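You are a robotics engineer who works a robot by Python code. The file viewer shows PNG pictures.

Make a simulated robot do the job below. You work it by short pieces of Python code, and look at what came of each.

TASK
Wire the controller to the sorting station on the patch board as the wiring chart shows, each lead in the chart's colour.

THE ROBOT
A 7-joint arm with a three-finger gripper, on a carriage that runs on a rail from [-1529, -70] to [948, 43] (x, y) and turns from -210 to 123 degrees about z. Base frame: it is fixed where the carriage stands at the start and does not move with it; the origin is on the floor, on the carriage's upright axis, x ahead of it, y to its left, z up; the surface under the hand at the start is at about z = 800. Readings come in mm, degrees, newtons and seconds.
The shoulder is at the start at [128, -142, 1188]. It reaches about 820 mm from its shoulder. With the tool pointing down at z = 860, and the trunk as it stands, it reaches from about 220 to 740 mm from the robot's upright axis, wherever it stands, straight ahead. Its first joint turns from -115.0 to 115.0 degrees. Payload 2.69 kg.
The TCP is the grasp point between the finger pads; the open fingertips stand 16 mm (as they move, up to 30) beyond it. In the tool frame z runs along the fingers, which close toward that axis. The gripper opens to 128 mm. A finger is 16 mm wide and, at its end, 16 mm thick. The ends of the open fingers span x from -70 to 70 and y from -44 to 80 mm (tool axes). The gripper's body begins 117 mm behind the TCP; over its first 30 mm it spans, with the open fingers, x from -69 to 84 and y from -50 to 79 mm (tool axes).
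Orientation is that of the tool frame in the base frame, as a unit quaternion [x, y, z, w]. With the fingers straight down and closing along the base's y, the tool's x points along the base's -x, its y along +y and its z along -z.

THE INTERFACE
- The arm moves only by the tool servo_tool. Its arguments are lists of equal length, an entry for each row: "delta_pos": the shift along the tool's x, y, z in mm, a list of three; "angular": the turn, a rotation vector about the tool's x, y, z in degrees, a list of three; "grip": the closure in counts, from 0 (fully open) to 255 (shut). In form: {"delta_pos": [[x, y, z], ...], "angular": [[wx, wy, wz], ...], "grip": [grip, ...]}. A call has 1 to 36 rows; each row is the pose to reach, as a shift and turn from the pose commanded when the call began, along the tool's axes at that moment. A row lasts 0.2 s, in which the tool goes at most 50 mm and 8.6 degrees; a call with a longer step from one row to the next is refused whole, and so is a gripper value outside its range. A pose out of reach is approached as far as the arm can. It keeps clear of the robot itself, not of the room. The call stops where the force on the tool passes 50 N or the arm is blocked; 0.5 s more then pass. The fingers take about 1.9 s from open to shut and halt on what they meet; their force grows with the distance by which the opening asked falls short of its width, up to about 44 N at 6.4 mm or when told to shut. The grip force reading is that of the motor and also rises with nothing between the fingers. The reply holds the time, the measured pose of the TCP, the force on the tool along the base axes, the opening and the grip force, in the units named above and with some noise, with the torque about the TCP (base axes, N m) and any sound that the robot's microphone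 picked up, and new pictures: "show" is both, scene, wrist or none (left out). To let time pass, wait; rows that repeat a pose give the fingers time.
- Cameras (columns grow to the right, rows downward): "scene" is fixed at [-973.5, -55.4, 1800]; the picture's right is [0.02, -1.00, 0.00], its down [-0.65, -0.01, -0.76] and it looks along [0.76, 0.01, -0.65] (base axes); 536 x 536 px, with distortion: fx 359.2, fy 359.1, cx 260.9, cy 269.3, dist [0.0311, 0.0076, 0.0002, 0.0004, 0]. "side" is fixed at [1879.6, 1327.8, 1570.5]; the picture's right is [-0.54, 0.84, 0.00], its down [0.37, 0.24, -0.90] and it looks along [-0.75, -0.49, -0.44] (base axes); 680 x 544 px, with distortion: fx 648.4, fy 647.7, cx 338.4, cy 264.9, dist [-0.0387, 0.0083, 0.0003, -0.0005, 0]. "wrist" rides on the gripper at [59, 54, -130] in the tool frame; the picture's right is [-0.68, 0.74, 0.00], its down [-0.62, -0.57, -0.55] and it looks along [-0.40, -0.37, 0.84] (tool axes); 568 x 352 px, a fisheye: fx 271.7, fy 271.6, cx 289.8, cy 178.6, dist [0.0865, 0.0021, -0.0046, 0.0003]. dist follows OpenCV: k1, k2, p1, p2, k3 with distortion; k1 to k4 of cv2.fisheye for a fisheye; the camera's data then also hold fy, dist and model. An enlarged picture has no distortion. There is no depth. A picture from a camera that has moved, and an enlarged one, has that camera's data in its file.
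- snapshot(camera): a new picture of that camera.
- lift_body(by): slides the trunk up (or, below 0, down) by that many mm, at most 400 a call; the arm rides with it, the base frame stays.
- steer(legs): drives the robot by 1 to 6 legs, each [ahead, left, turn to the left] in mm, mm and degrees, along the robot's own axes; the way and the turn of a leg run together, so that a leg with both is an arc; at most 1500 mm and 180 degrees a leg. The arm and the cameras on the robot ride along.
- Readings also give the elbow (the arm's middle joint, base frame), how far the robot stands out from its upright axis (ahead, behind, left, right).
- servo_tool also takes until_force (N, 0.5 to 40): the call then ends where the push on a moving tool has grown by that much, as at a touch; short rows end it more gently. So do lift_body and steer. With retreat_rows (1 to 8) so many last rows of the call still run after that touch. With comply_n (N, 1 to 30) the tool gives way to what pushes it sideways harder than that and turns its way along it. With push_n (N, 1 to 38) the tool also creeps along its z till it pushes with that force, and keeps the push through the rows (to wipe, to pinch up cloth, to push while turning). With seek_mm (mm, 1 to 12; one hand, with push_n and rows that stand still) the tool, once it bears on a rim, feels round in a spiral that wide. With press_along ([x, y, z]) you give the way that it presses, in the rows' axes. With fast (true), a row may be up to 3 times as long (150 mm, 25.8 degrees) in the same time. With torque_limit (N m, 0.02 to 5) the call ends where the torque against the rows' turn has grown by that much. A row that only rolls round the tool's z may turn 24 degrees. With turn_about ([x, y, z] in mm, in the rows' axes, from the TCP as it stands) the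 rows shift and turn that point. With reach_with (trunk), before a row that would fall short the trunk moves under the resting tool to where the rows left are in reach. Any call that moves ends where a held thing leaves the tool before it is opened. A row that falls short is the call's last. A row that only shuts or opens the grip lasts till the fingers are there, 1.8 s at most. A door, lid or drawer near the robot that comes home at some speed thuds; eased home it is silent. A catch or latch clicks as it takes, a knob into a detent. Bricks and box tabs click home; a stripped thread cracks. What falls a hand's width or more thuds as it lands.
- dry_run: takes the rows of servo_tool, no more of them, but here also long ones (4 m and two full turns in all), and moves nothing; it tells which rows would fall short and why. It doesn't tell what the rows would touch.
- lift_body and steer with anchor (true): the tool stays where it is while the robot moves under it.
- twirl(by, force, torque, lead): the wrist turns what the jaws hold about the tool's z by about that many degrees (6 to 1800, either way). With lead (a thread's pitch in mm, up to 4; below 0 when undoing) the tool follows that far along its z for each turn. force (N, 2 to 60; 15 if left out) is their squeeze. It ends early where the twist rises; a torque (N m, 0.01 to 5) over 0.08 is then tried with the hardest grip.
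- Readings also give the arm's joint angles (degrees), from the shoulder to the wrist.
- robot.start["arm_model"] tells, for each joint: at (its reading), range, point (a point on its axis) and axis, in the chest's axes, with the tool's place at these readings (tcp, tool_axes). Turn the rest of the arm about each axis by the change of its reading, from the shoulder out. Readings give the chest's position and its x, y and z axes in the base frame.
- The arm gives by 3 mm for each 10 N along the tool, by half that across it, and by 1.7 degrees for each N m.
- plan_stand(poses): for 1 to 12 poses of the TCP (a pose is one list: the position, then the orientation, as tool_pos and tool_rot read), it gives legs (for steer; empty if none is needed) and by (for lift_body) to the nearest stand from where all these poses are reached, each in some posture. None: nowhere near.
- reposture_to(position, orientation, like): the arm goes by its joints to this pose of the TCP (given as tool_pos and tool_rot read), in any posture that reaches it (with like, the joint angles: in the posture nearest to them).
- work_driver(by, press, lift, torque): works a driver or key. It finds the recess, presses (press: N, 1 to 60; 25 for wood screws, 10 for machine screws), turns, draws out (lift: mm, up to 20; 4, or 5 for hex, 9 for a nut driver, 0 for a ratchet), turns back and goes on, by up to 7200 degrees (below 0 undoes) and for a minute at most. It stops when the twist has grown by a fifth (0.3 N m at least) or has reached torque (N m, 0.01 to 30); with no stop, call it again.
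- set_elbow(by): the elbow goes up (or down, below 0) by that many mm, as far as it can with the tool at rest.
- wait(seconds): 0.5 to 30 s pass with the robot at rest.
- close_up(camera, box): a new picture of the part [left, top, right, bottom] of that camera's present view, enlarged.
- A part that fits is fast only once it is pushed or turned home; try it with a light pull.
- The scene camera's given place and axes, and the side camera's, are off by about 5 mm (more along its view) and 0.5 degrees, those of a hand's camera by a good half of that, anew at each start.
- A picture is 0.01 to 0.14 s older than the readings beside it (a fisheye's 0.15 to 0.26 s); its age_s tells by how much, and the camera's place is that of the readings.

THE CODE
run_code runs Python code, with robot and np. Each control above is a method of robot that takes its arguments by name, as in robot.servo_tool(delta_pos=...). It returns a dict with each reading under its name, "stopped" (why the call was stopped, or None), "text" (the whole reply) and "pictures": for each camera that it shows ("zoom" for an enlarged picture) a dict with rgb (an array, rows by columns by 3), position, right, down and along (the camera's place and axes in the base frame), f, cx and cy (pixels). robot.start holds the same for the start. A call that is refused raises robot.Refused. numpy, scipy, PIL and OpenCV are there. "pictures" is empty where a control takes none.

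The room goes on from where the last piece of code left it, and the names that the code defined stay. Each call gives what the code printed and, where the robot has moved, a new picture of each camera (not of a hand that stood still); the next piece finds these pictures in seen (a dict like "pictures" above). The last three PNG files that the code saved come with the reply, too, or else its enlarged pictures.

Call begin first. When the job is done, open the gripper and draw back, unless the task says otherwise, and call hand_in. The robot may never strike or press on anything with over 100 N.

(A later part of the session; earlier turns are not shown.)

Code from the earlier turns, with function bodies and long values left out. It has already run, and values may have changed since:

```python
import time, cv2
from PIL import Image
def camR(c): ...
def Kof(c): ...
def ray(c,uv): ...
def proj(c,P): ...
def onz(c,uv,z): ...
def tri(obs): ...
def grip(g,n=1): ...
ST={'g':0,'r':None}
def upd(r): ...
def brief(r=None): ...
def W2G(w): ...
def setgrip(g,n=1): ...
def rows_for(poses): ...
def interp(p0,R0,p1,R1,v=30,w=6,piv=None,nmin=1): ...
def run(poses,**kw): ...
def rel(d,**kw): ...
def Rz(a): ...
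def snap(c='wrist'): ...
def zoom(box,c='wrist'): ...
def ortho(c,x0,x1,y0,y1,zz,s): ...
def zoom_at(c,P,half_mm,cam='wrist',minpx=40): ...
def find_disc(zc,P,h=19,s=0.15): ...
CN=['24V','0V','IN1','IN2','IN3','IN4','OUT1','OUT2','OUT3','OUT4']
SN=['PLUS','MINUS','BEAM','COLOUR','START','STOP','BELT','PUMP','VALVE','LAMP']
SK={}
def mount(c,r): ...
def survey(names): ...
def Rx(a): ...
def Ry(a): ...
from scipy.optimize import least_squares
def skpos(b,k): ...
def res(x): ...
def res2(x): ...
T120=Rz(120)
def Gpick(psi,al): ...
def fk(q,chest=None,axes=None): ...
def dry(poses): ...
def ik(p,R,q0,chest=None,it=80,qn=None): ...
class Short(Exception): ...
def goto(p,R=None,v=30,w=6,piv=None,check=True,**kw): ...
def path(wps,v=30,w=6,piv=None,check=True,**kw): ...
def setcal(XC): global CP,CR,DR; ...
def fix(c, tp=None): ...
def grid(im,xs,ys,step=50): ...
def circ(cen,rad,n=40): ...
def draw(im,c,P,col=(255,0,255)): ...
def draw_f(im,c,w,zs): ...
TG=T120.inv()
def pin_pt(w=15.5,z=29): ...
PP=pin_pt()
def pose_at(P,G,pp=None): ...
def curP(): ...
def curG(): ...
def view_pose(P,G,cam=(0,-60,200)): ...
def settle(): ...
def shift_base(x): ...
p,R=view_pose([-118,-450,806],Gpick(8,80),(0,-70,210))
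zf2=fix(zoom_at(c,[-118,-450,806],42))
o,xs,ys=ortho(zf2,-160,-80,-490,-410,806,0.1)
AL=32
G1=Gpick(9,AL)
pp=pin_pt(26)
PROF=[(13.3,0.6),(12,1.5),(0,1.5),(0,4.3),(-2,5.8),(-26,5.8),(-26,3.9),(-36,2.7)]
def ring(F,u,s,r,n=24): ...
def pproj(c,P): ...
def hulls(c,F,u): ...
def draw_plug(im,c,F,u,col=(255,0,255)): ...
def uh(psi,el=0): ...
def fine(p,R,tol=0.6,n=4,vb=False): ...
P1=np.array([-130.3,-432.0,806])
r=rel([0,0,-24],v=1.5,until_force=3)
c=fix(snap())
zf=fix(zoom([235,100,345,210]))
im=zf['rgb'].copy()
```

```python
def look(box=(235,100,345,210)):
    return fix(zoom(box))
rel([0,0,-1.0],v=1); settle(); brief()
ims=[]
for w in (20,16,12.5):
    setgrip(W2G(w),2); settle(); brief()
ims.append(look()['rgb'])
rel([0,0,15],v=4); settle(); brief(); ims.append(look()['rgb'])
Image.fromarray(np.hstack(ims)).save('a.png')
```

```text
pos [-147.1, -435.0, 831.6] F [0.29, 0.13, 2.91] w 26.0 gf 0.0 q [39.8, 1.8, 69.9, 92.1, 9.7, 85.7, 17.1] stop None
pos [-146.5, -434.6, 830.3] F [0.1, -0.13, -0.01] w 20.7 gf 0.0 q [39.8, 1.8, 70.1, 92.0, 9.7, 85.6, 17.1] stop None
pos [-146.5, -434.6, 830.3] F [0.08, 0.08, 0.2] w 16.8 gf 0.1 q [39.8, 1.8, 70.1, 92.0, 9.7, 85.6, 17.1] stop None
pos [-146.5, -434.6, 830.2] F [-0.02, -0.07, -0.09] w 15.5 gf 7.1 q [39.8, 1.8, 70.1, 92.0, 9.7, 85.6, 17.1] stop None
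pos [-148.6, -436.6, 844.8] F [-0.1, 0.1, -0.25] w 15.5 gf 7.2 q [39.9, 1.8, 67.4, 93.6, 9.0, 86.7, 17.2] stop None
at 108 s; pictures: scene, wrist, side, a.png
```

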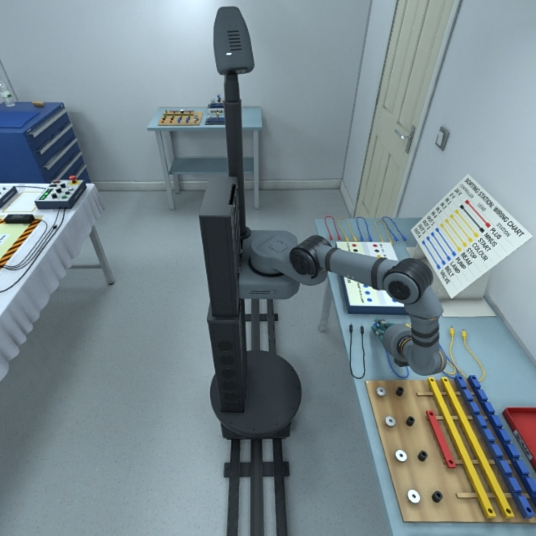

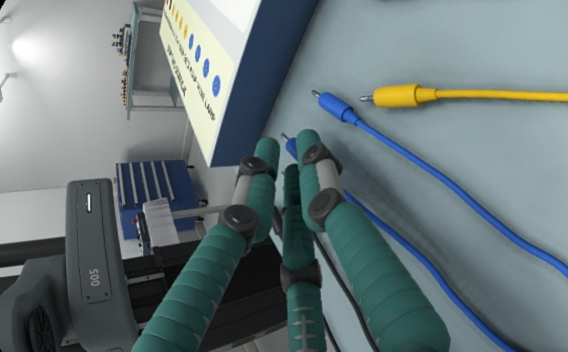

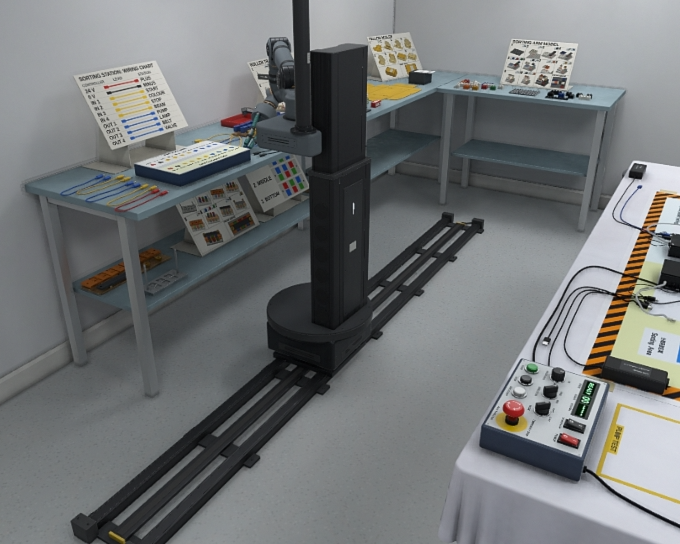

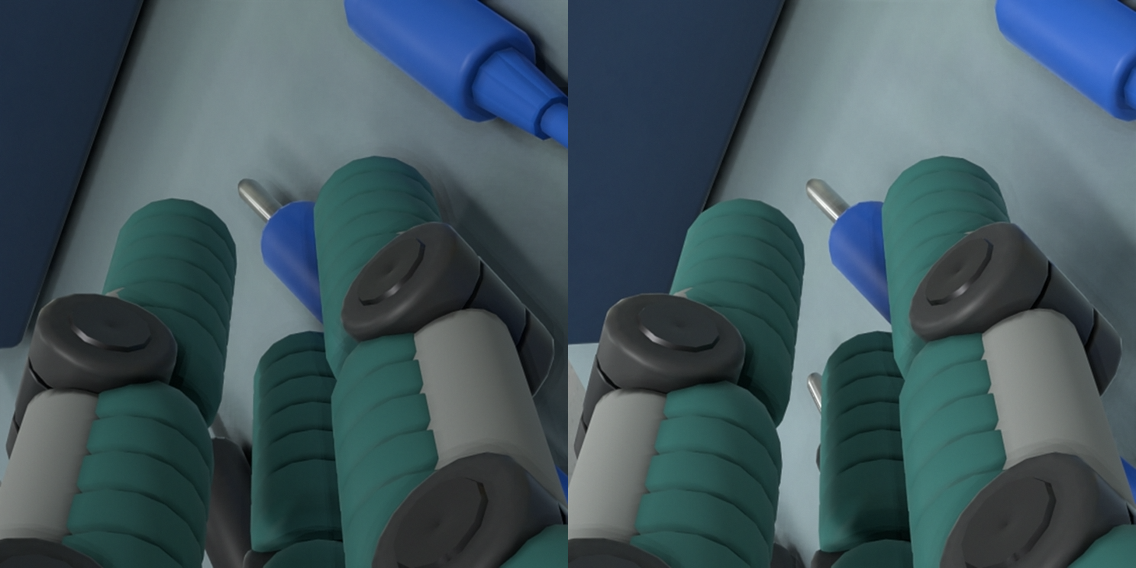

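```python
ims=[]
for w in (10,7):
    setgrip(W2G(w),2); settle(); brief(); zf=look((262,116,322,176)); ims.append(zf['rgb'].copy())
def hand2w(c,P): return c['tp']+(c['tR']*TG).apply(P)
def w2hand(c,P): return (c['tR']*TG).inv().apply(np.array(P)-c['tp'])
def on_plane_x(c,uv,x=0):
    o=w2hand(c,c['position']); d=(c['tR']*TG).inv().apply(ray(c,uv)); return o+d*(x-o[0])/d[0]
im=ims[-1].copy(); draw_f(im,zf,ST['r']['grip_width'],[29])
uG=np.array([0,np.sin(np.radians(32)),np.cos(np.radians(32))]); FG=np.array([0,-5.9,29])+uG*18
draw_plug(im,zf,hand2w(zf,FG),(zf['tR']*TG).apply(uG)); ims.append(im)
Image.fromarray(np.hstack(ims)).save('a.png')
```

```text
pos [-148.6, -436.6, 844.7] F [0.03, 0.26, 0.0] w 15.0 gf 23.2 q [39.9, 1.8, 67.5, 93.6, 9.0, 86.7, 17.2] stop None
pos [-148.6, -436.6, 844.7] F [0.22, -0.33, -0.21] w 15.0 gf 43.7 q [39.9, 1.8, 67.5, 93.6, 9.0, 86.7, 17.2] stop None
at 111 s; pictures: scene, wrist, side, a.png
```

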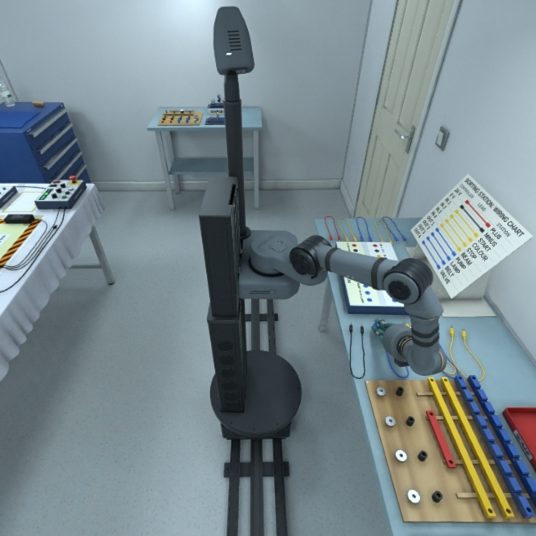

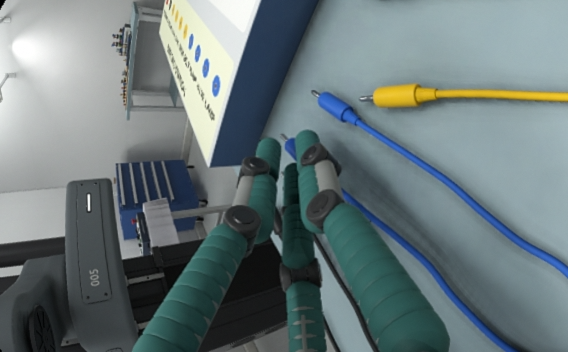

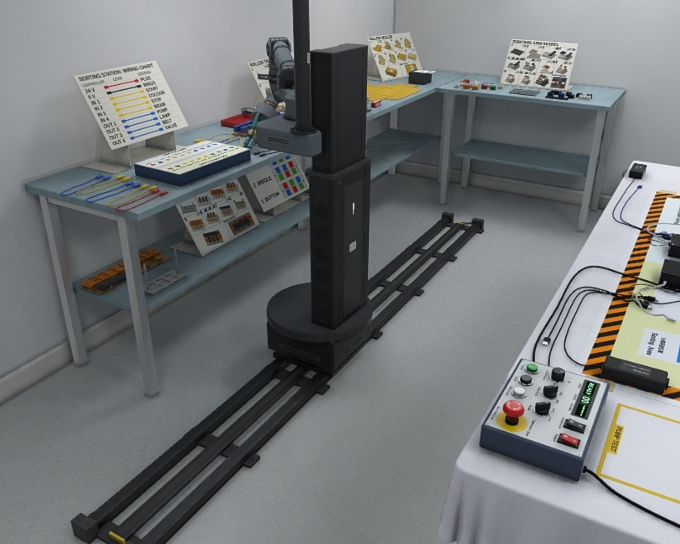

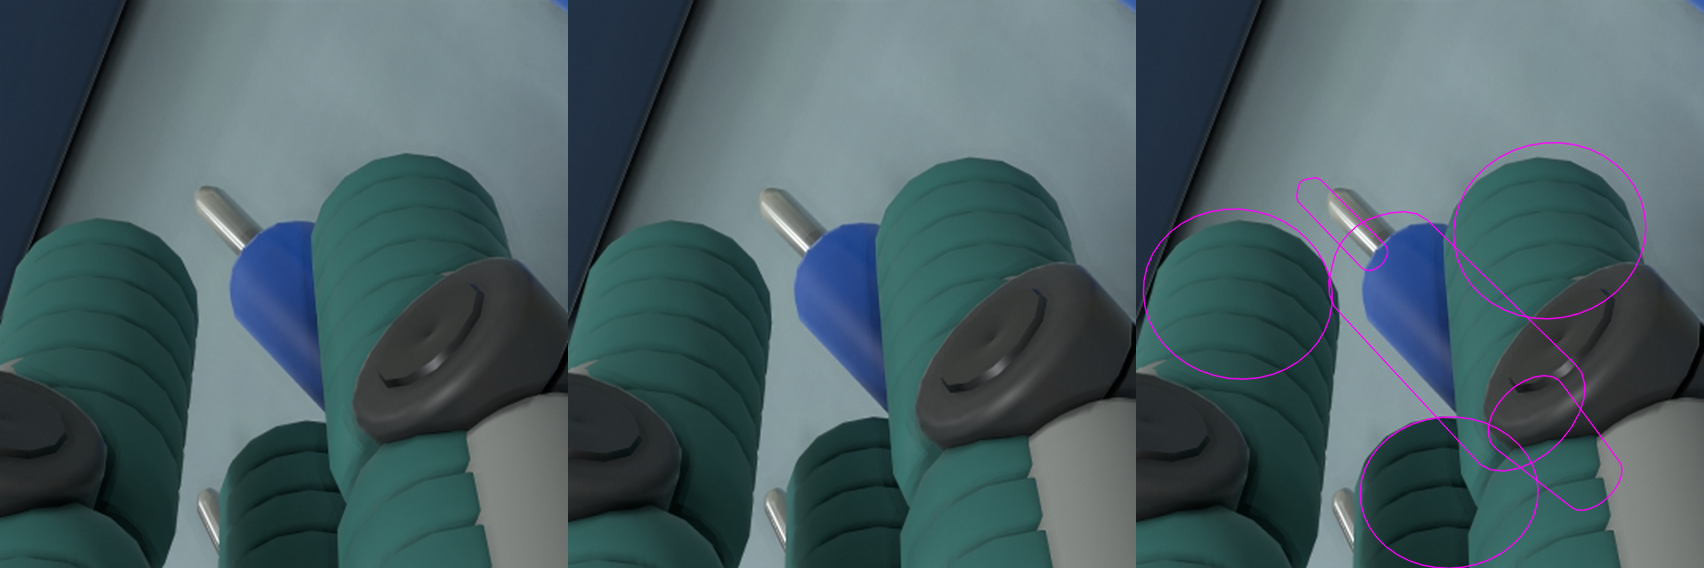

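```python
def cmask(rgb,col):
    b=cv2.GaussianBlur(rgb,(0,0),1.0); h=cv2.cvtColor(b,cv2.COLOR_RGB2HSV).astype(int); H,Sa,V=h[...,0],h[...,1],h[...,2]
    if col=='blue': return (H>103)&(H<125)&(Sa>105)&(V>60)
    if col=='yellow': return (H>15)&(H<32)&(Sa>120)&(V>50)
    if col=='red': return ((H<8)|(H>170))&(Sa>110)&(V>40)
    if col=='black': return (V<68)&(Sa<70)
    if col=='green': return (H>72)&(H<97)&(Sa>85)
def sdist(h,pts):
    a=h;b=np.roll(h,-1,0);e=b-a;L=np.linalg.norm(e,axis=1);ok=L>1e-6;a,e,L=a[ok],e[ok],L[ok]
    n=np.c_[e[:,1],-e[:,0]]/L[:,None]; n*=np.sign(((a-h.mean(0))*n).sum(1))[:,None]
    return (pts@n.T-(a*n).sum(1)).max(1)
def hull64(c,F,u,ii):
    P=pproj(c,np.vstack([ring(F,u,*PROF[i],n=40) for i in ii])); return P[cv2.convexHull(P.astype(np.float32),returnPoints=False)[:,0]]
def edge_pts(c,col,seed,occ=None):
    m=cmask(c['rgb'],col).astype(np.uint8)
    g=cv2.morphologyEx(cmask(c['rgb'],'green').astype(np.uint8),cv2.MORPH_OPEN,np.ones((7,7)))
    if occ is not None: g|=occ.astype(np.uint8)
    m&=1-g
    m=cv2.morphologyEx(m,cv2.MORPH_OPEN,np.ones((3,3))); m=cv2.morphologyEx(m,cv2.MORPH_CLOSE,np.ones((5,5)))
    n,lab=cv2.connectedComponents(m); cnt=np.bincount(lab[seed>0],minlength=n); cnt[0]=0
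    if cnt.max()==0: return None
    m=(lab==cnt.argmax()).astype(np.uint8); cs,_=cv2.findContours(m,cv2.RETR_EXTERNAL,cv2.CHAIN_APPROX_NONE); p=np.vstack(cs)[:,0]
    gd=cv2.dilate(g,np.ones((13,13))); Hh,Ww=m.shape
    return p[(gd[p[:,1],p[:,0]]==0)&(p.min(1)>2)&(p[:,0]<Ww-3)&(p[:,1]<Hh-3)].astype(float)
def fit_plug(c,col,f,x0,sig,occ=None,relief=True):
    F,u=f(np.array(x0,float)); seed=np.zeros(c['rgb'].shape[:2],np.uint8); cv2.fillConvexPoly(seed,hull64(c,F,u,(3,4,5)).astype(np.int32),1)
    pts=edge_pts(c,col,seed,occ); mmpx=np.linalg.norm(F-c['position'])/c['f']; x=np.array(x0,float)
    def dd(x,p):
        F,u=f(x); d=sdist(hull64(c,F,u,(3,4,5)),p)
        if relief: d=np.minimum(d,sdist(hull64(c,F,u,(6,7)),p))
        return (d+0.5)*mmpx
    for thr,fs in ((9,2.0),(3,0.6),(1.0,0.2)):
        p=pts[np.abs(dd(x,pts))<thr][::2]
        s=least_squares(lambda y:np.r_[dd(y,p),(y-x0)/np.array(sig)],x,loss='soft_l1',f_scale=fs,diff_step=None,x_scale=1.0); x=s.x
    return x,float(np.std(dd(x,p))),p
def inhand(c,col,x0=None,show=True):
    Gc=c['tR']*TG
    f=lambda x:(c['tp']+Gc.apply([0,x[0],x[1]]),Gc.apply([0,np.sin(np.radians(x[2])),np.cos(np.radians(x[2]))]))
    x,e,p=fit_plug(c,col,f,[1.5,44,AL] if x0 is None else x0,[5,5,8],relief=False)
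    im=c['rgb'].copy(); draw_plug(im,c,*f(x))
    for q in p.astype(int): im[q[1],q[0]]=(255,255,0)
    return x,e,im
HB=(262,116,322,176)
x,e,im=inhand(zf,'blue'); print(x,e); HX=x
def tipG(x,s=13.3): return np.array([0,x[0]+s*np.sin(np.radians(x[2])),x[1]+s*np.cos(np.radians(x[2]))])
def Gins(psi,al): return Gpick(psi,al+90)
tp=TG.apply(tipG(HX))
P=curP()
wp=[pose_at([-125,-435,900],Gpick(9,45),PP),pose_at([-80,-430,925],Gpick(12,85),PP),pose_at(SK['VALVE']+[0,0,40],Gins(15,HX[2]),tp)]
path(wp,v=20,w=5,piv=PP); settle(); brief()
zf=look(HB); x,e,im2=inhand(zf,'blue',HX); print(x,e)
Image.fromarray(np.hstack([im,im2])).save('a.png')
Image.fromarray(np.hstack([zoom([320,250,440,390],'scene')['rgb'][:536],zoom([180,100,300,200],'side')['rgb'][:536]])).save('b.png')
```

```text
[ 0.57 43.97 32.67] 0.07383315963144924
pos [35.5, -417.6, 937.7] F [-0.1, -0.08, 0.18] w 15.0 gf 43.8 q [-57.8, 40.2, 20.7, 139.8, -72.3, 44.9, 165.7] stop None
[-0.43 45.61 28.21] 0.28355184897194285
at 117 s; pictures: scene, wrist, side, a.png, b.png
```

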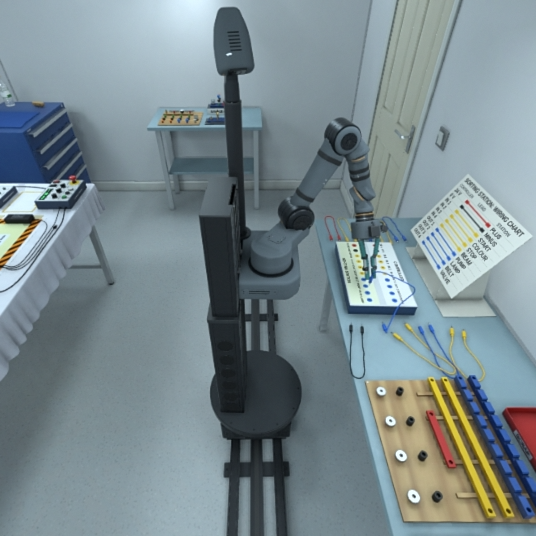

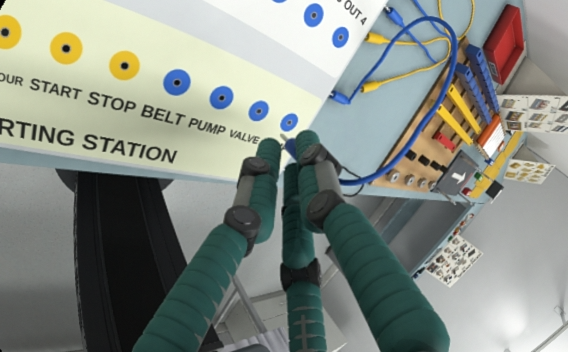

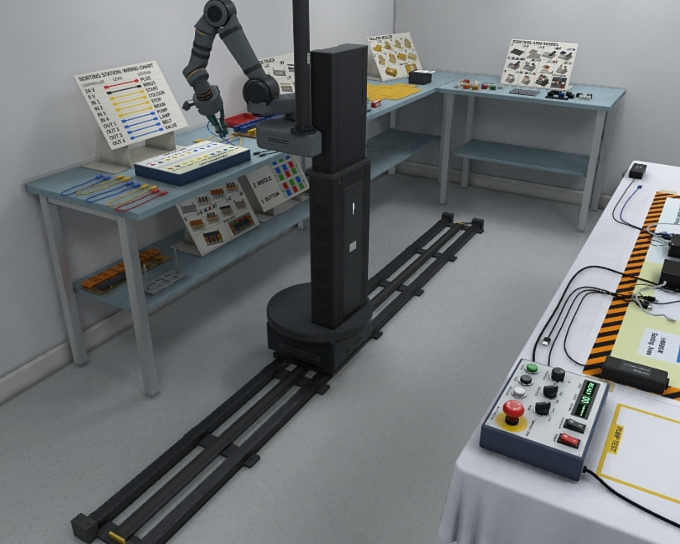

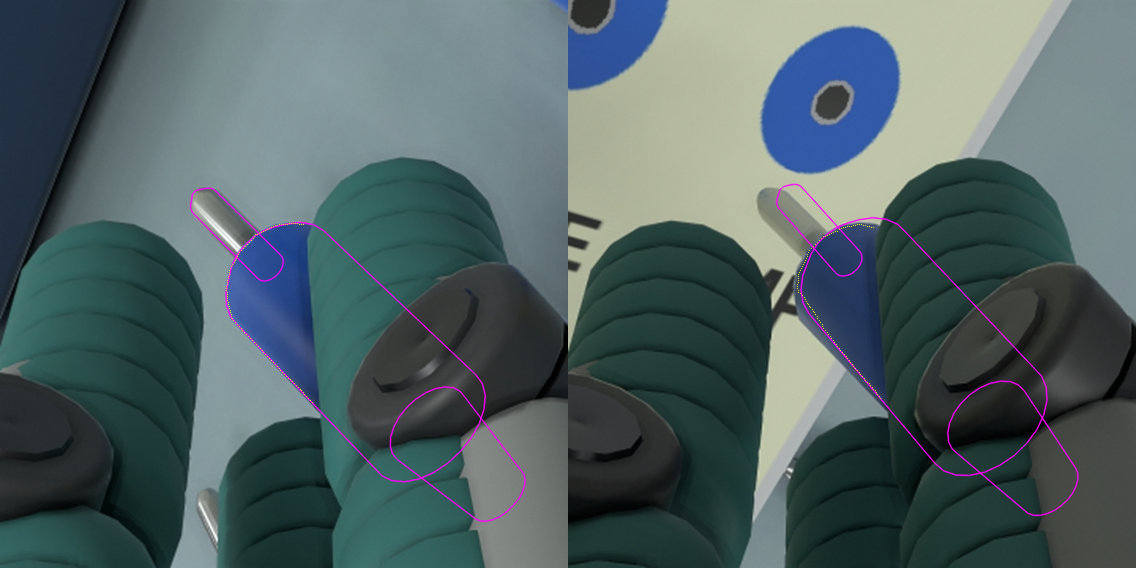

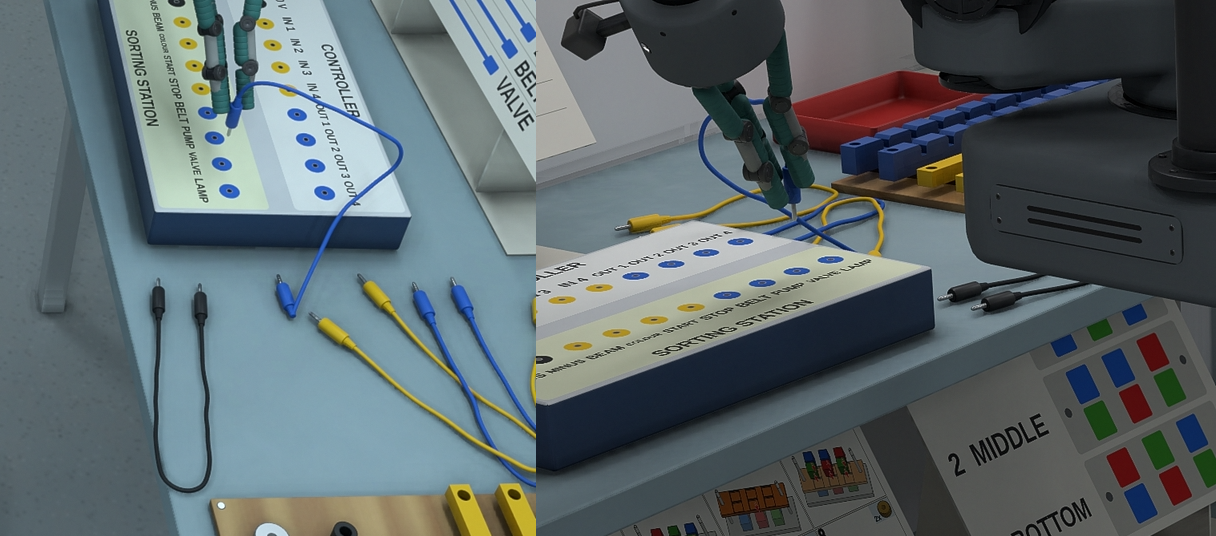

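```python
for k in CN+SN:
    i=CN.index(k) if k in CN else SN.index(k); SK[k]=np.array([309.3,-424,850.])+Rz(-0.05).apply([-37*i,-90*(k in CN),0])
FM=None
def locate(near,skip=(),nmax=4,vb=False):
    c=fix(snap()); ob=[]
    g=cv2.dilate(cmask(c['rgb'],'green').astype(np.uint8),np.ones((3,3)))
    cand=[]
    for k in SK:
        if k in skip or k in DONE: continue
        if (SK[k]-c['position'])@c['along']<40: continue
        u=np.round(proj(c,circ(SK[k],11,12))).astype(int)
        if u.min()<2 or u[:,0].max()>565 or u[:,1].max()>349: continue
        if g[u[:,1],u[:,0]].any(): continue
        cand.append(k)
    cand.sort(key=lambda k:np.linalg.norm(SK[k]-SK[near]))
    for k in cand[:9]:
        zc=zoom_at(c,SK[k],20)
        if zc is None: continue
        zc=fix(zc); f=find_disc(zc,SK[k],h=17)
        if f is None: continue
        d=f[0]-zc['position']; ob.append((k,d/np.linalg.norm(d),f[1]))
        if len(ob)>=nmax: break
    def rr(t):
        o=[]
        for k,d,_ in ob:
            v=SK[k]+t-c['position']; o+=list(v-d*(v@d))
        return np.r_[o,t*0.05]
    s=least_squares(rr,np.zeros(3))
    if vb: print('loc',[o[0] for o in ob],s.x,'res',np.abs(s.fun[:-3]).max().round(2))
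    return s.x,len(ob)
DONE=set()
def tipW(): return ST['p']+ST['R'].apply(tp)
K='VALVE'; Gi=Gins(15,HX[2])
off,n=locate(K,vb=True); print(tipW()-SK[K]-off)
for h in (15,8,4):
    goto(*pose_at(SK[K]+off+[0,0,h],Gi,tp),v=5); settle()
    off,n=locate(K,vb=True); print(tipW()-SK[K]-off)
def overlay(K,off,box=HB):
    zf=look(box); im=zf['rgb'].copy(); t=tipW(); s=SK[K]+off
    draw(im,zf,circ(s,9.5)); draw(im,zf,circ(s,2)); draw(im,zf,np.array([t,[t[0],t[1],s[2]]]),(255,0,0)); return im
Image.fromarray(np.hstack([overlay(K,off)[:536],zoom([345,265,395,315],'scene')['rgb'][:536],zoom([200,125,250,165],'side')['rgb'][:536]])).save('a.png')
```

```text
loc ['VALVE', 'PUMP', 'LAMP', 'BELT'] [-0.21 -0.97 -0.66] res 0.1
[-0.39  1.33 37.86]
loc ['VALVE', 'PUMP', 'BELT', 'OUT3'] [-0.25  0.05 -0.72] res 0.08
[ 0.47  0.4  16.68]
loc ['PUMP', 'BELT', 'OUT3', 'OUT4'] [-0.08 -0.38 -0.49] res 0.09
[ 0.19 -0.12  7.33]
loc ['PUMP', 'BELT', 'OUT3', 'OUT4'] [ 0.34 -0.59 -0.25] res 0.08
[-1.08  0.51  4.39]
at 122 s; pictures: scene, wrist, side, a.png
```

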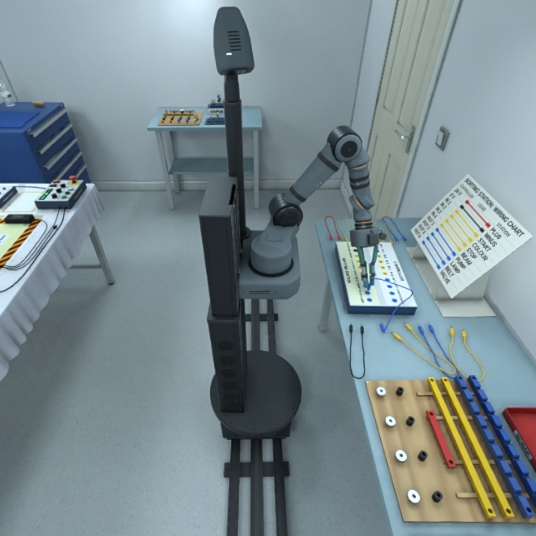

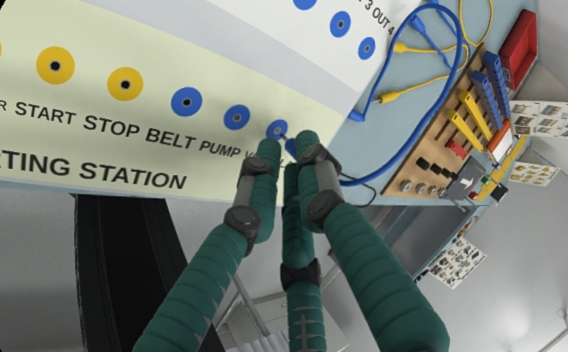

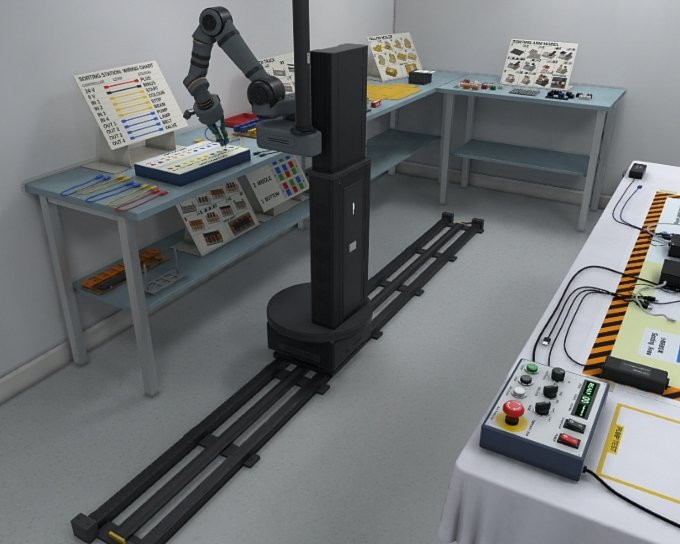

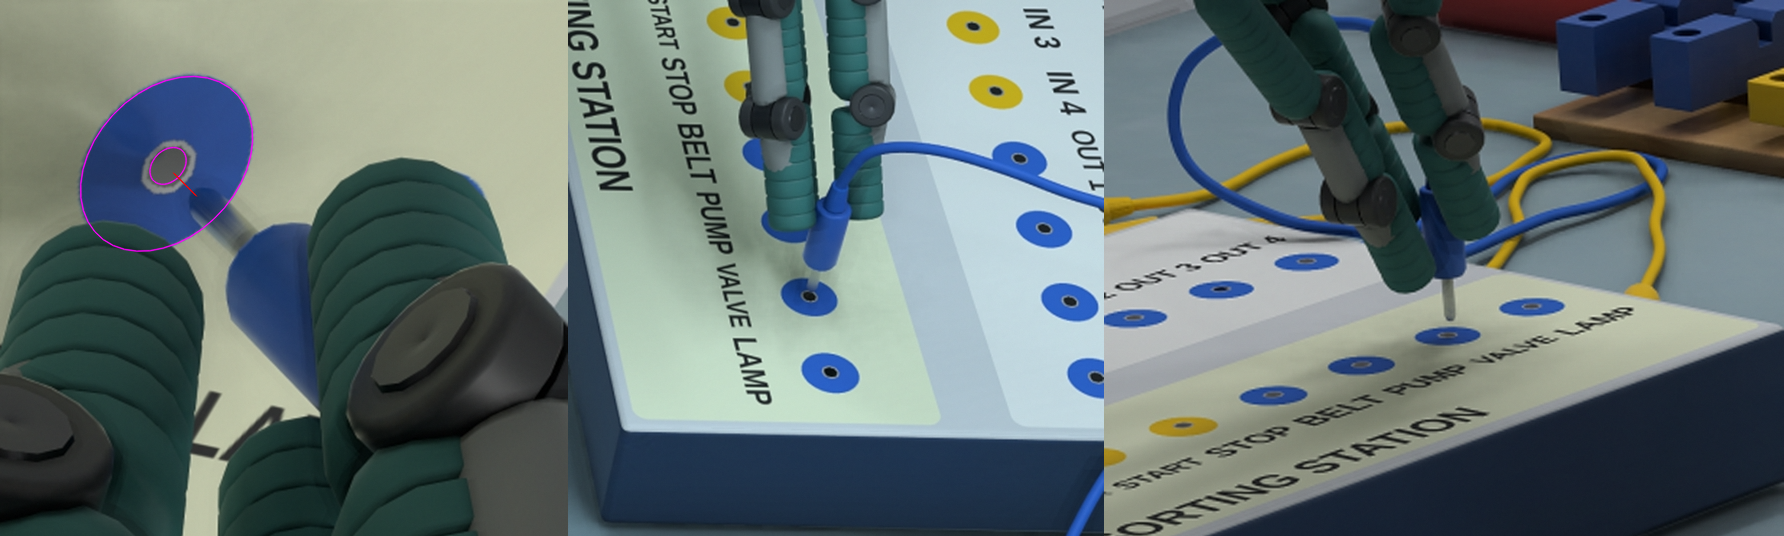

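```python
goto(*pose_at(SK[K]+off+[0,0,1.5],Gi,tp),v=3); settle(); print(tipW()-SK[K]-off)
for i in range(9):
    r=rel([0,0,-2],v=1,until_force=8); r2=settle(); print(tipW()-SK[K]-off,r2['mean force'],r2['ft_torque'],[l for l in r['text'].split('\n') if 'sound' in l or 'click' in l])
    if r['stopped'] or r2['mean force'][2]>10: break
Image.fromarray(np.hstack([overlay(K,off)[:536],zoom([345,265,395,315],'scene')['rgb'][:536],zoom([200,125,250,165],'side')['rgb'][:536]])).save('a.png')
```

```text
[1.48 0.39 1.07]
[-0.02 -1.31  0.17] [0.22, -0.01, -0.3] [0.02, -0.02, -0.01] []
[ 0.19 -0.16 -2.95] [-0.78, 0.1, 0.07] [0.02, 0.05, -0.02] []
[ 0.28 -0.39 -3.98] [-0.23, -0.26, 2.06] [-0.03, 0.04, 0.05] []
[ 0.39 -0.16 -6.9 ] [-0.17, -0.11, 1.97] [0.02, 0.04, -0.02] []
[ 0.18  0.63 -8.69] [-0.59, -0.13, 4.31] [-0.03, 0.13, 0.0] []
[  0.55   0.35 -10.07] [-1.09, -0.5, 8.79] [-0.04, 0.24, -0.03] []
[  0.55   0.38 -10.43] [-0.65, -0.04, 9.46] [-0.06, 0.23, 0.0] []
[  0.15  -0.35 -12.17] [1.11, 0.44, 9.14] [-0.03, 0.17, 0.01] []
[ -1.15  -0.75 -14.57] [1.21, 0.09, 9.1] [-0.02, 0.15, 0.02] []
at 135 s; pictures: scene, wrist, side, a.png
```

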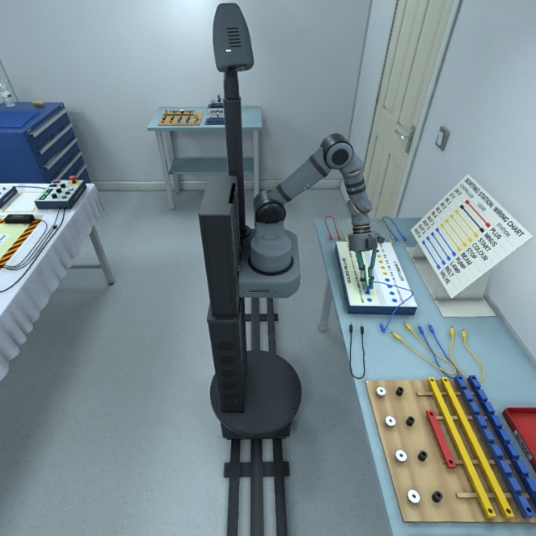

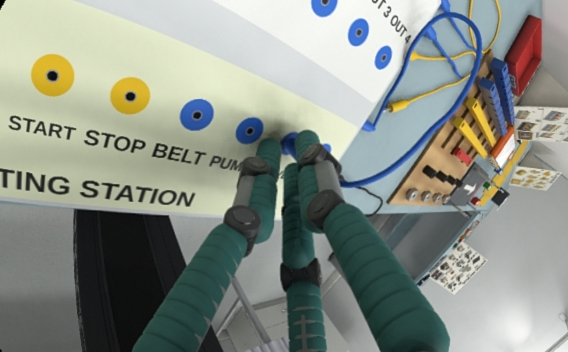

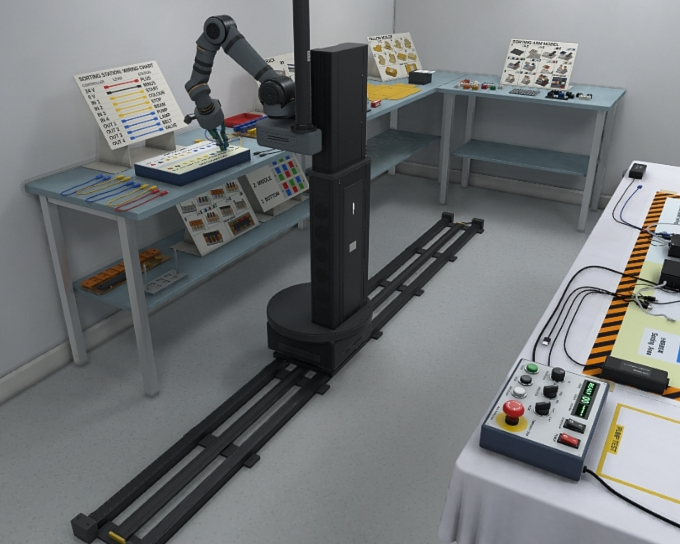

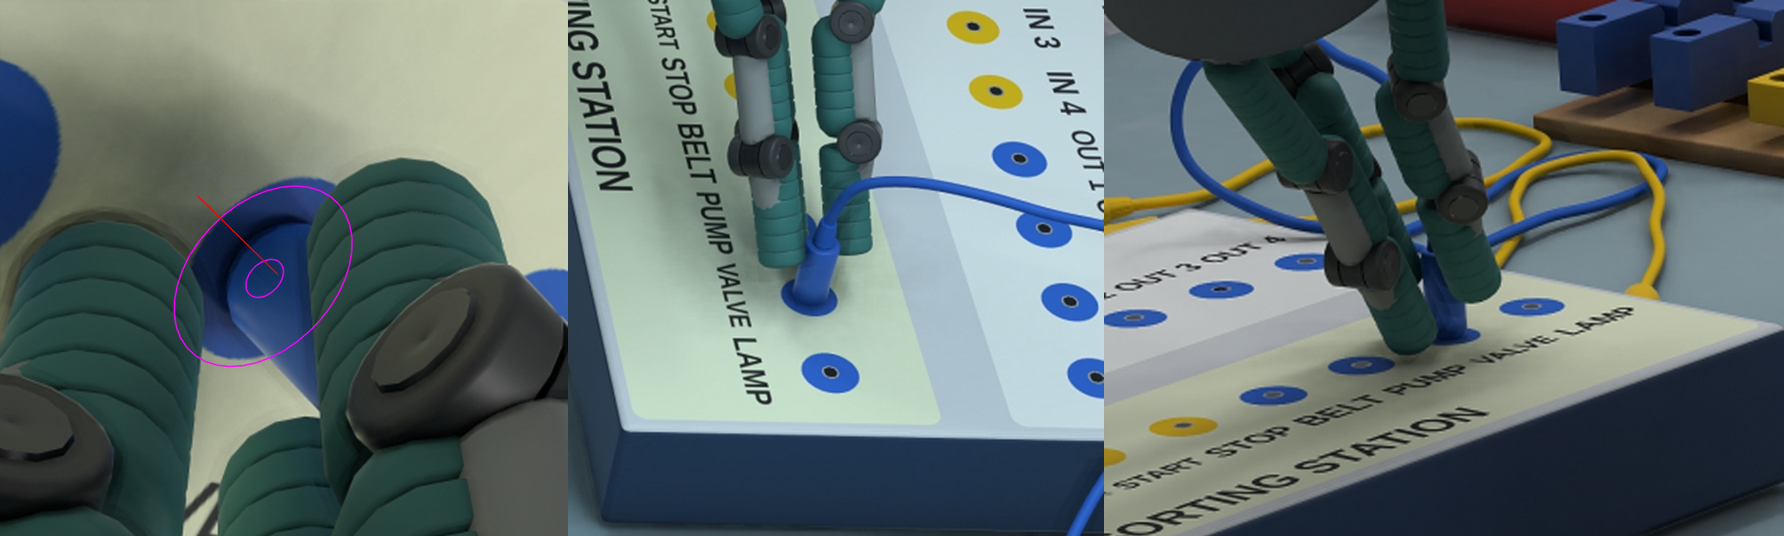

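```python
for i in range(4):
    r=rel([0,0,-1.5],v=0.75,until_force=10); r2=settle(); print(tipW()-SK[K]-off,r2['mean force'],r2['ft_torque'],[l for l in r['text'].split('\n') if 'sound' in l or 'click' in l])
    if r['stopped'] or r2['mean force'][2]>15: break
off2,n=locate(K,skip=[K],vb=True); print(tipW()-SK[K]-off2); brief()
Image.fromarray(np.hstack([overlay(K,off2)[:536],zoom([345,265,395,315],'scene')['rgb'][:536],zoom([200,125,250,165],'side')['rgb'][:536]])).save('a.png')
```

```text
[ -1.1   -0.95 -14.68] [-0.04, -0.18, 13.34] [-0.11, 0.26, -0.01] []
[ -1.09  -0.92 -14.64] [-0.57, -0.12, 16.2] [-0.02, 0.33, -0.01] []
loc ['BELT', 'OUT3', 'OUT4', 'STOP'] [-1.01 -1.29 -1.21] res 0.07
[  0.26  -0.22 -13.68]
pos [35.4, -418.8, 885.5] F [-0.57, -0.12, 16.2] w 15.0 gf 43.5 q [-93.3, 84.3, 41.0, 118.5, -77.6, 42.2, 163.6] stop None
at 137 s; pictures: scene, wrist, side, a.png
```

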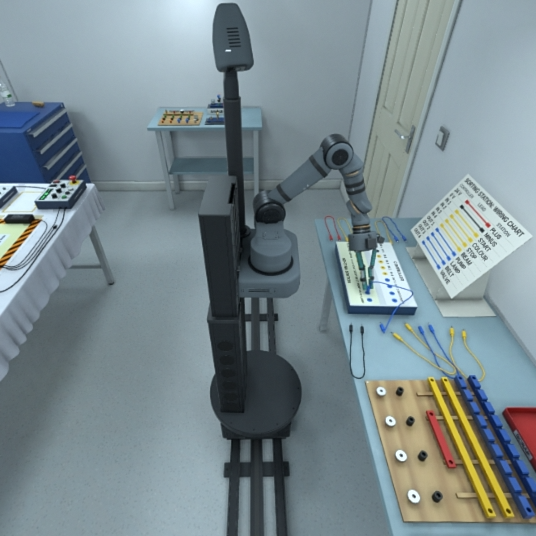

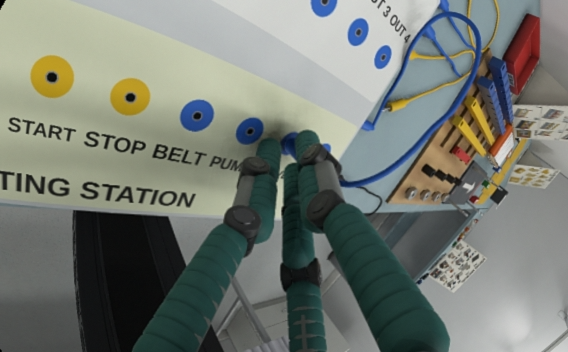

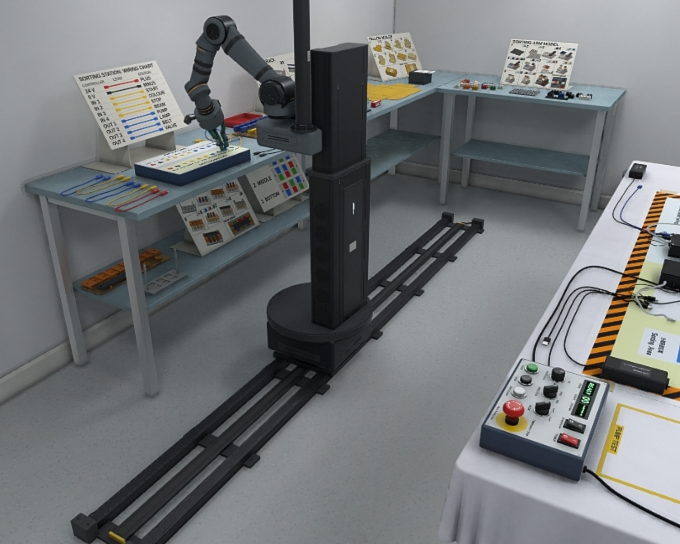

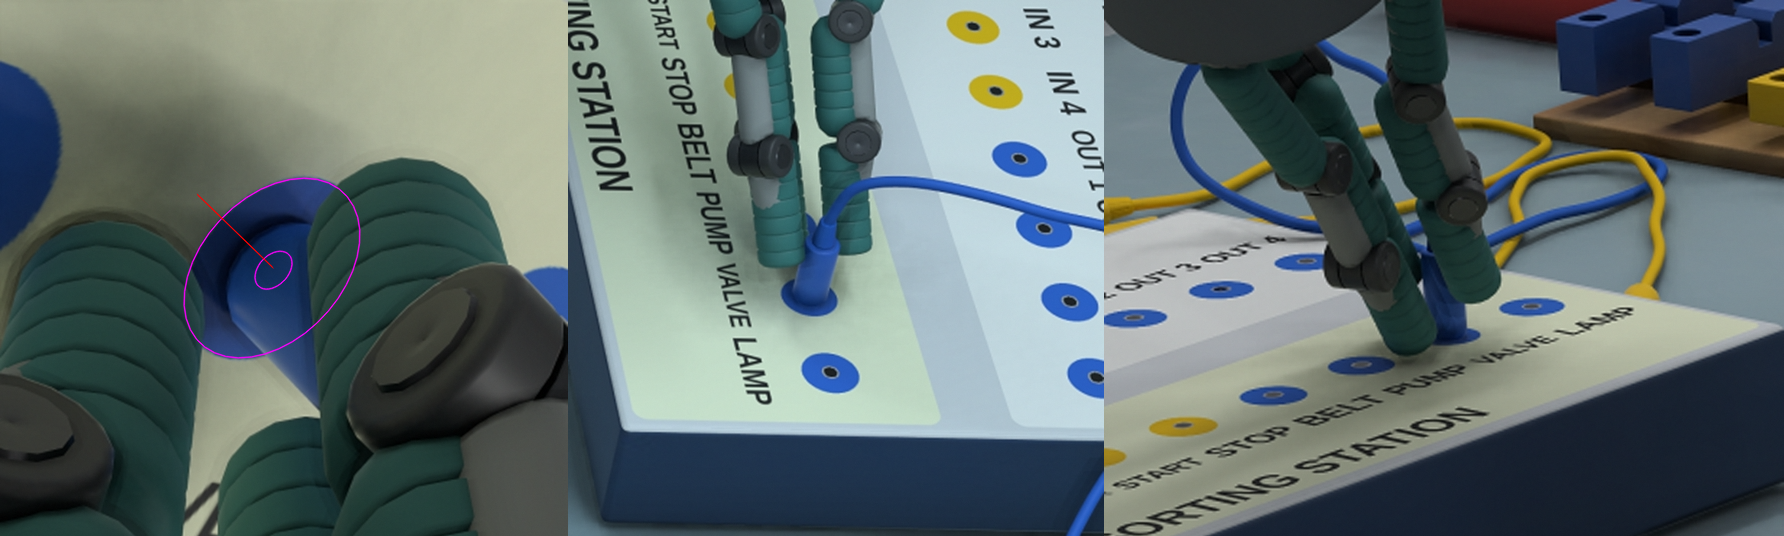

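```python
def release():
    f=settle()['mean force'][2]
    if f>4: rel([0,0,min(4,(f-3)*0.25)],v=2)
    f2=settle()['mean force']
    setgrip(W2G(20),2)
    zt=ST['R'].apply([0,0,1]); p=ST['p']; R=ST['R']
    path([(p-zt*8,R)],v=4,check=False); setgrip(W2G(25),1); path([(p-zt*50+[0,0,10],R)],v=10)
    return f2
print(release()); DONE.add(K); settle(); brief()
c=fix(snap()); zf=fix(zoom_at(c,SK[K]+[0,0,15],35)); im=zf['rgb'].copy(); draw_plug(im,zf,SK[K]+off2,np.array([0,0,-1.]))
Image.fromarray(np.hstack([im[:536],zoom([330,240,450,360],'scene')['rgb'][:536],zoom([180,100,280,180],'side')['rgb'][:536]])).save('a.png')
```

```text
[-2.38, -0.44, 8.08]
pos [60.2, -411.4, 938.7] F [0.37, 0.1, 0.09] w 25.9 gf 0.0 q [-90.8, 77.4, 30.6, 120.5, -67.3, 48.7, 151.4] stop None
at 144 s; pictures: scene, wrist, side, a.png
```

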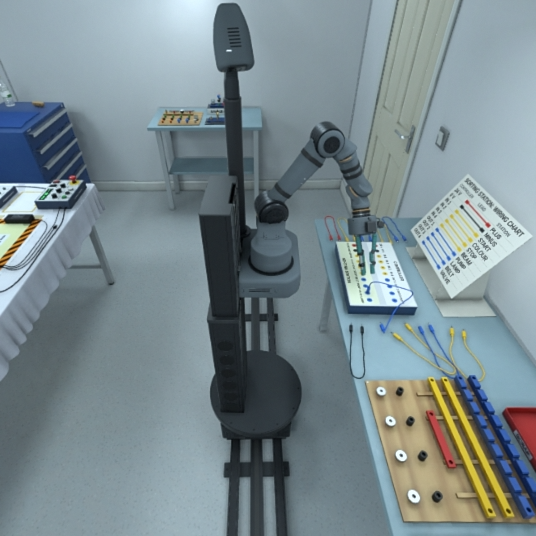

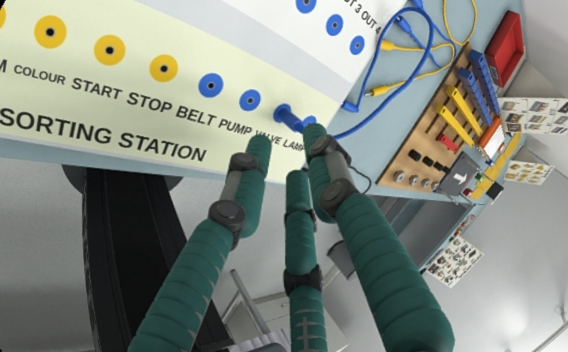

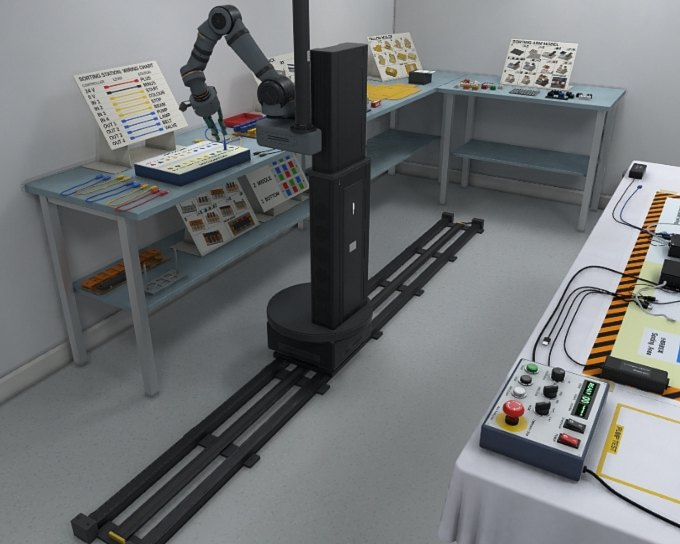

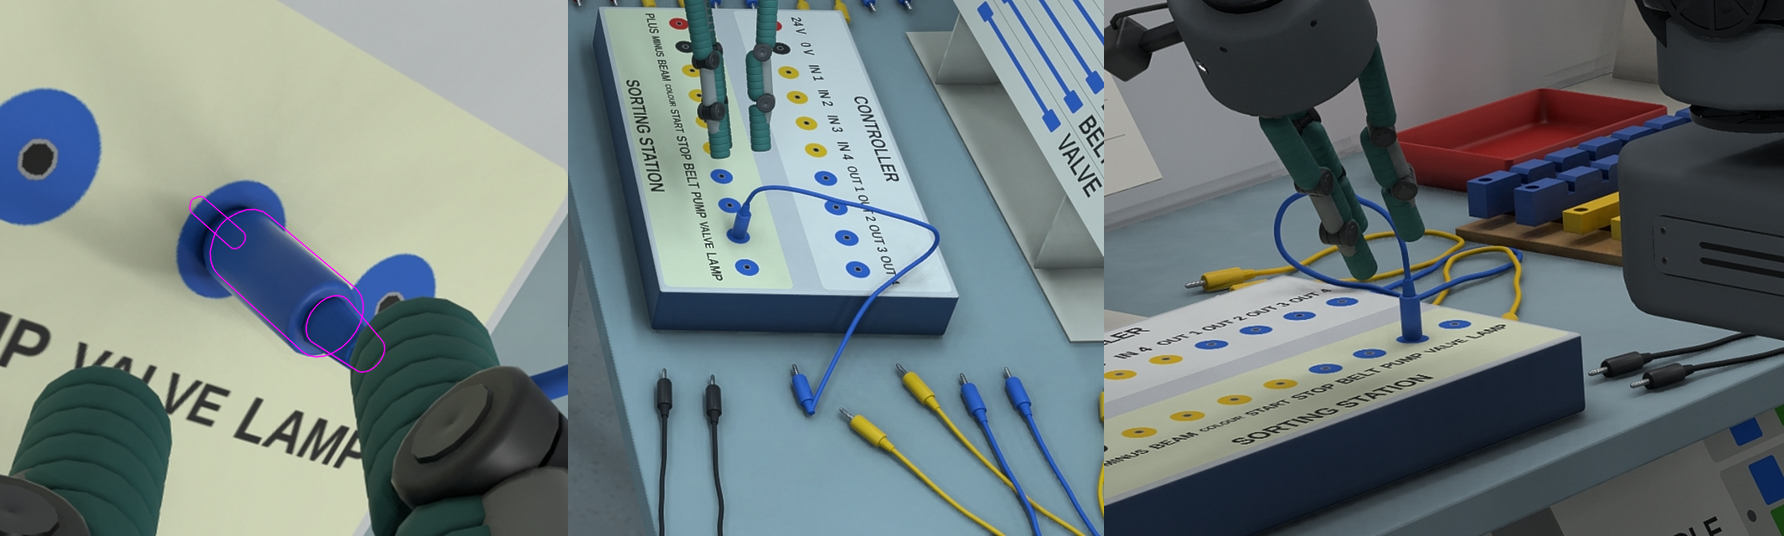

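```python
ZP=806.5
def heading_now():
    x=curG().apply([1,0,0]); return np.degrees(np.arctan2(x[1],x[0]))-90
def alpha_now():
    G=curG(); z=G.apply([0,0,1]); y=G.apply([0,1,0]); return np.degrees(np.arctan2(-z[2],y[2]))%360
def unwrap(h): return (h+60)%360-60
def transit(P,psi,al,zs=965,pp=None,**kw):
    # up, across (heading and tilt change on the way), down
    P0=curP(); h0=unwrap(heading_now()); a0=alpha_now(); p,R=pose_at(P,Gpick(psi,al),pp); P1=p+R.apply(PP)
    A=np.array([P0[0],P0[1],max(zs,P0[2])]); B=np.array([P1[0],P1[1],max(zs,P1[2])]); wp=[]
    am0=np.clip(a0,60,110); am1=np.clip(al,60,110)
    wp.append(pose_at(A,Gpick(h0,am0)))
    n=int(max(1,np.ceil(abs(psi-h0)/30)))
    for i in range(1,n+1):
        t=i/n; a=am0+(am1-am0)*t
        wp.append(pose_at(A+(B-A)*t,Gpick(h0+(psi-h0)*t,a)))
    wp.append((p,R))
    return path(wp,v=30,w=6,piv=PP,**kw)
def view_plug(col,F,psi,z=None,move=True,vpsi=None,zs=965,cam=(0,-62,205)):
    z=ZP if z is None else z; F=np.array([F[0],F[1],z],float); C=F-uh(psi)*12; vpsi=psi if vpsi is None else vpsi
    if move:
        p,R=view_pose(C,Gpick(vpsi,80),cam); transit(p+R.apply(PP),vpsi,80,zs=zs); settle()
    c=fix(snap()); zf=fix(zoom_at(c,C,40))
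    f=lambda x:(np.array([x[0],x[1],z]),uh(x[2]))
    x,e,p=fit_plug(zf,col,f,[F[0],F[1],psi],[30,30,60])
    im=zf['rgb'].copy(); draw_plug(im,zf,*f(x)); 
    for q in p.astype(int): im[q[1],q[0]]=(255,255,0)
    print('plug',x,round(e,2),len(p)); ST['vz']=zf
    return x,e,im
x,e,im=view_plug('blue',(-105.3,-466.9),9.3); brief()
Image.fromarray(im).save('a.png')
```

```text
plug [-103.23 -467.21  -11.7 ] 0.5 92
pos [-140.7, -448.6, 877.4] F [0.0, -0.16, -0.06] w 25.9 gf 0.1 q [-34.1, 77.8, 38.7, 107.2, -4.3, 49.6, 47.2] stop None
at 147 s; pictures: scene, wrist, side, a.png
```

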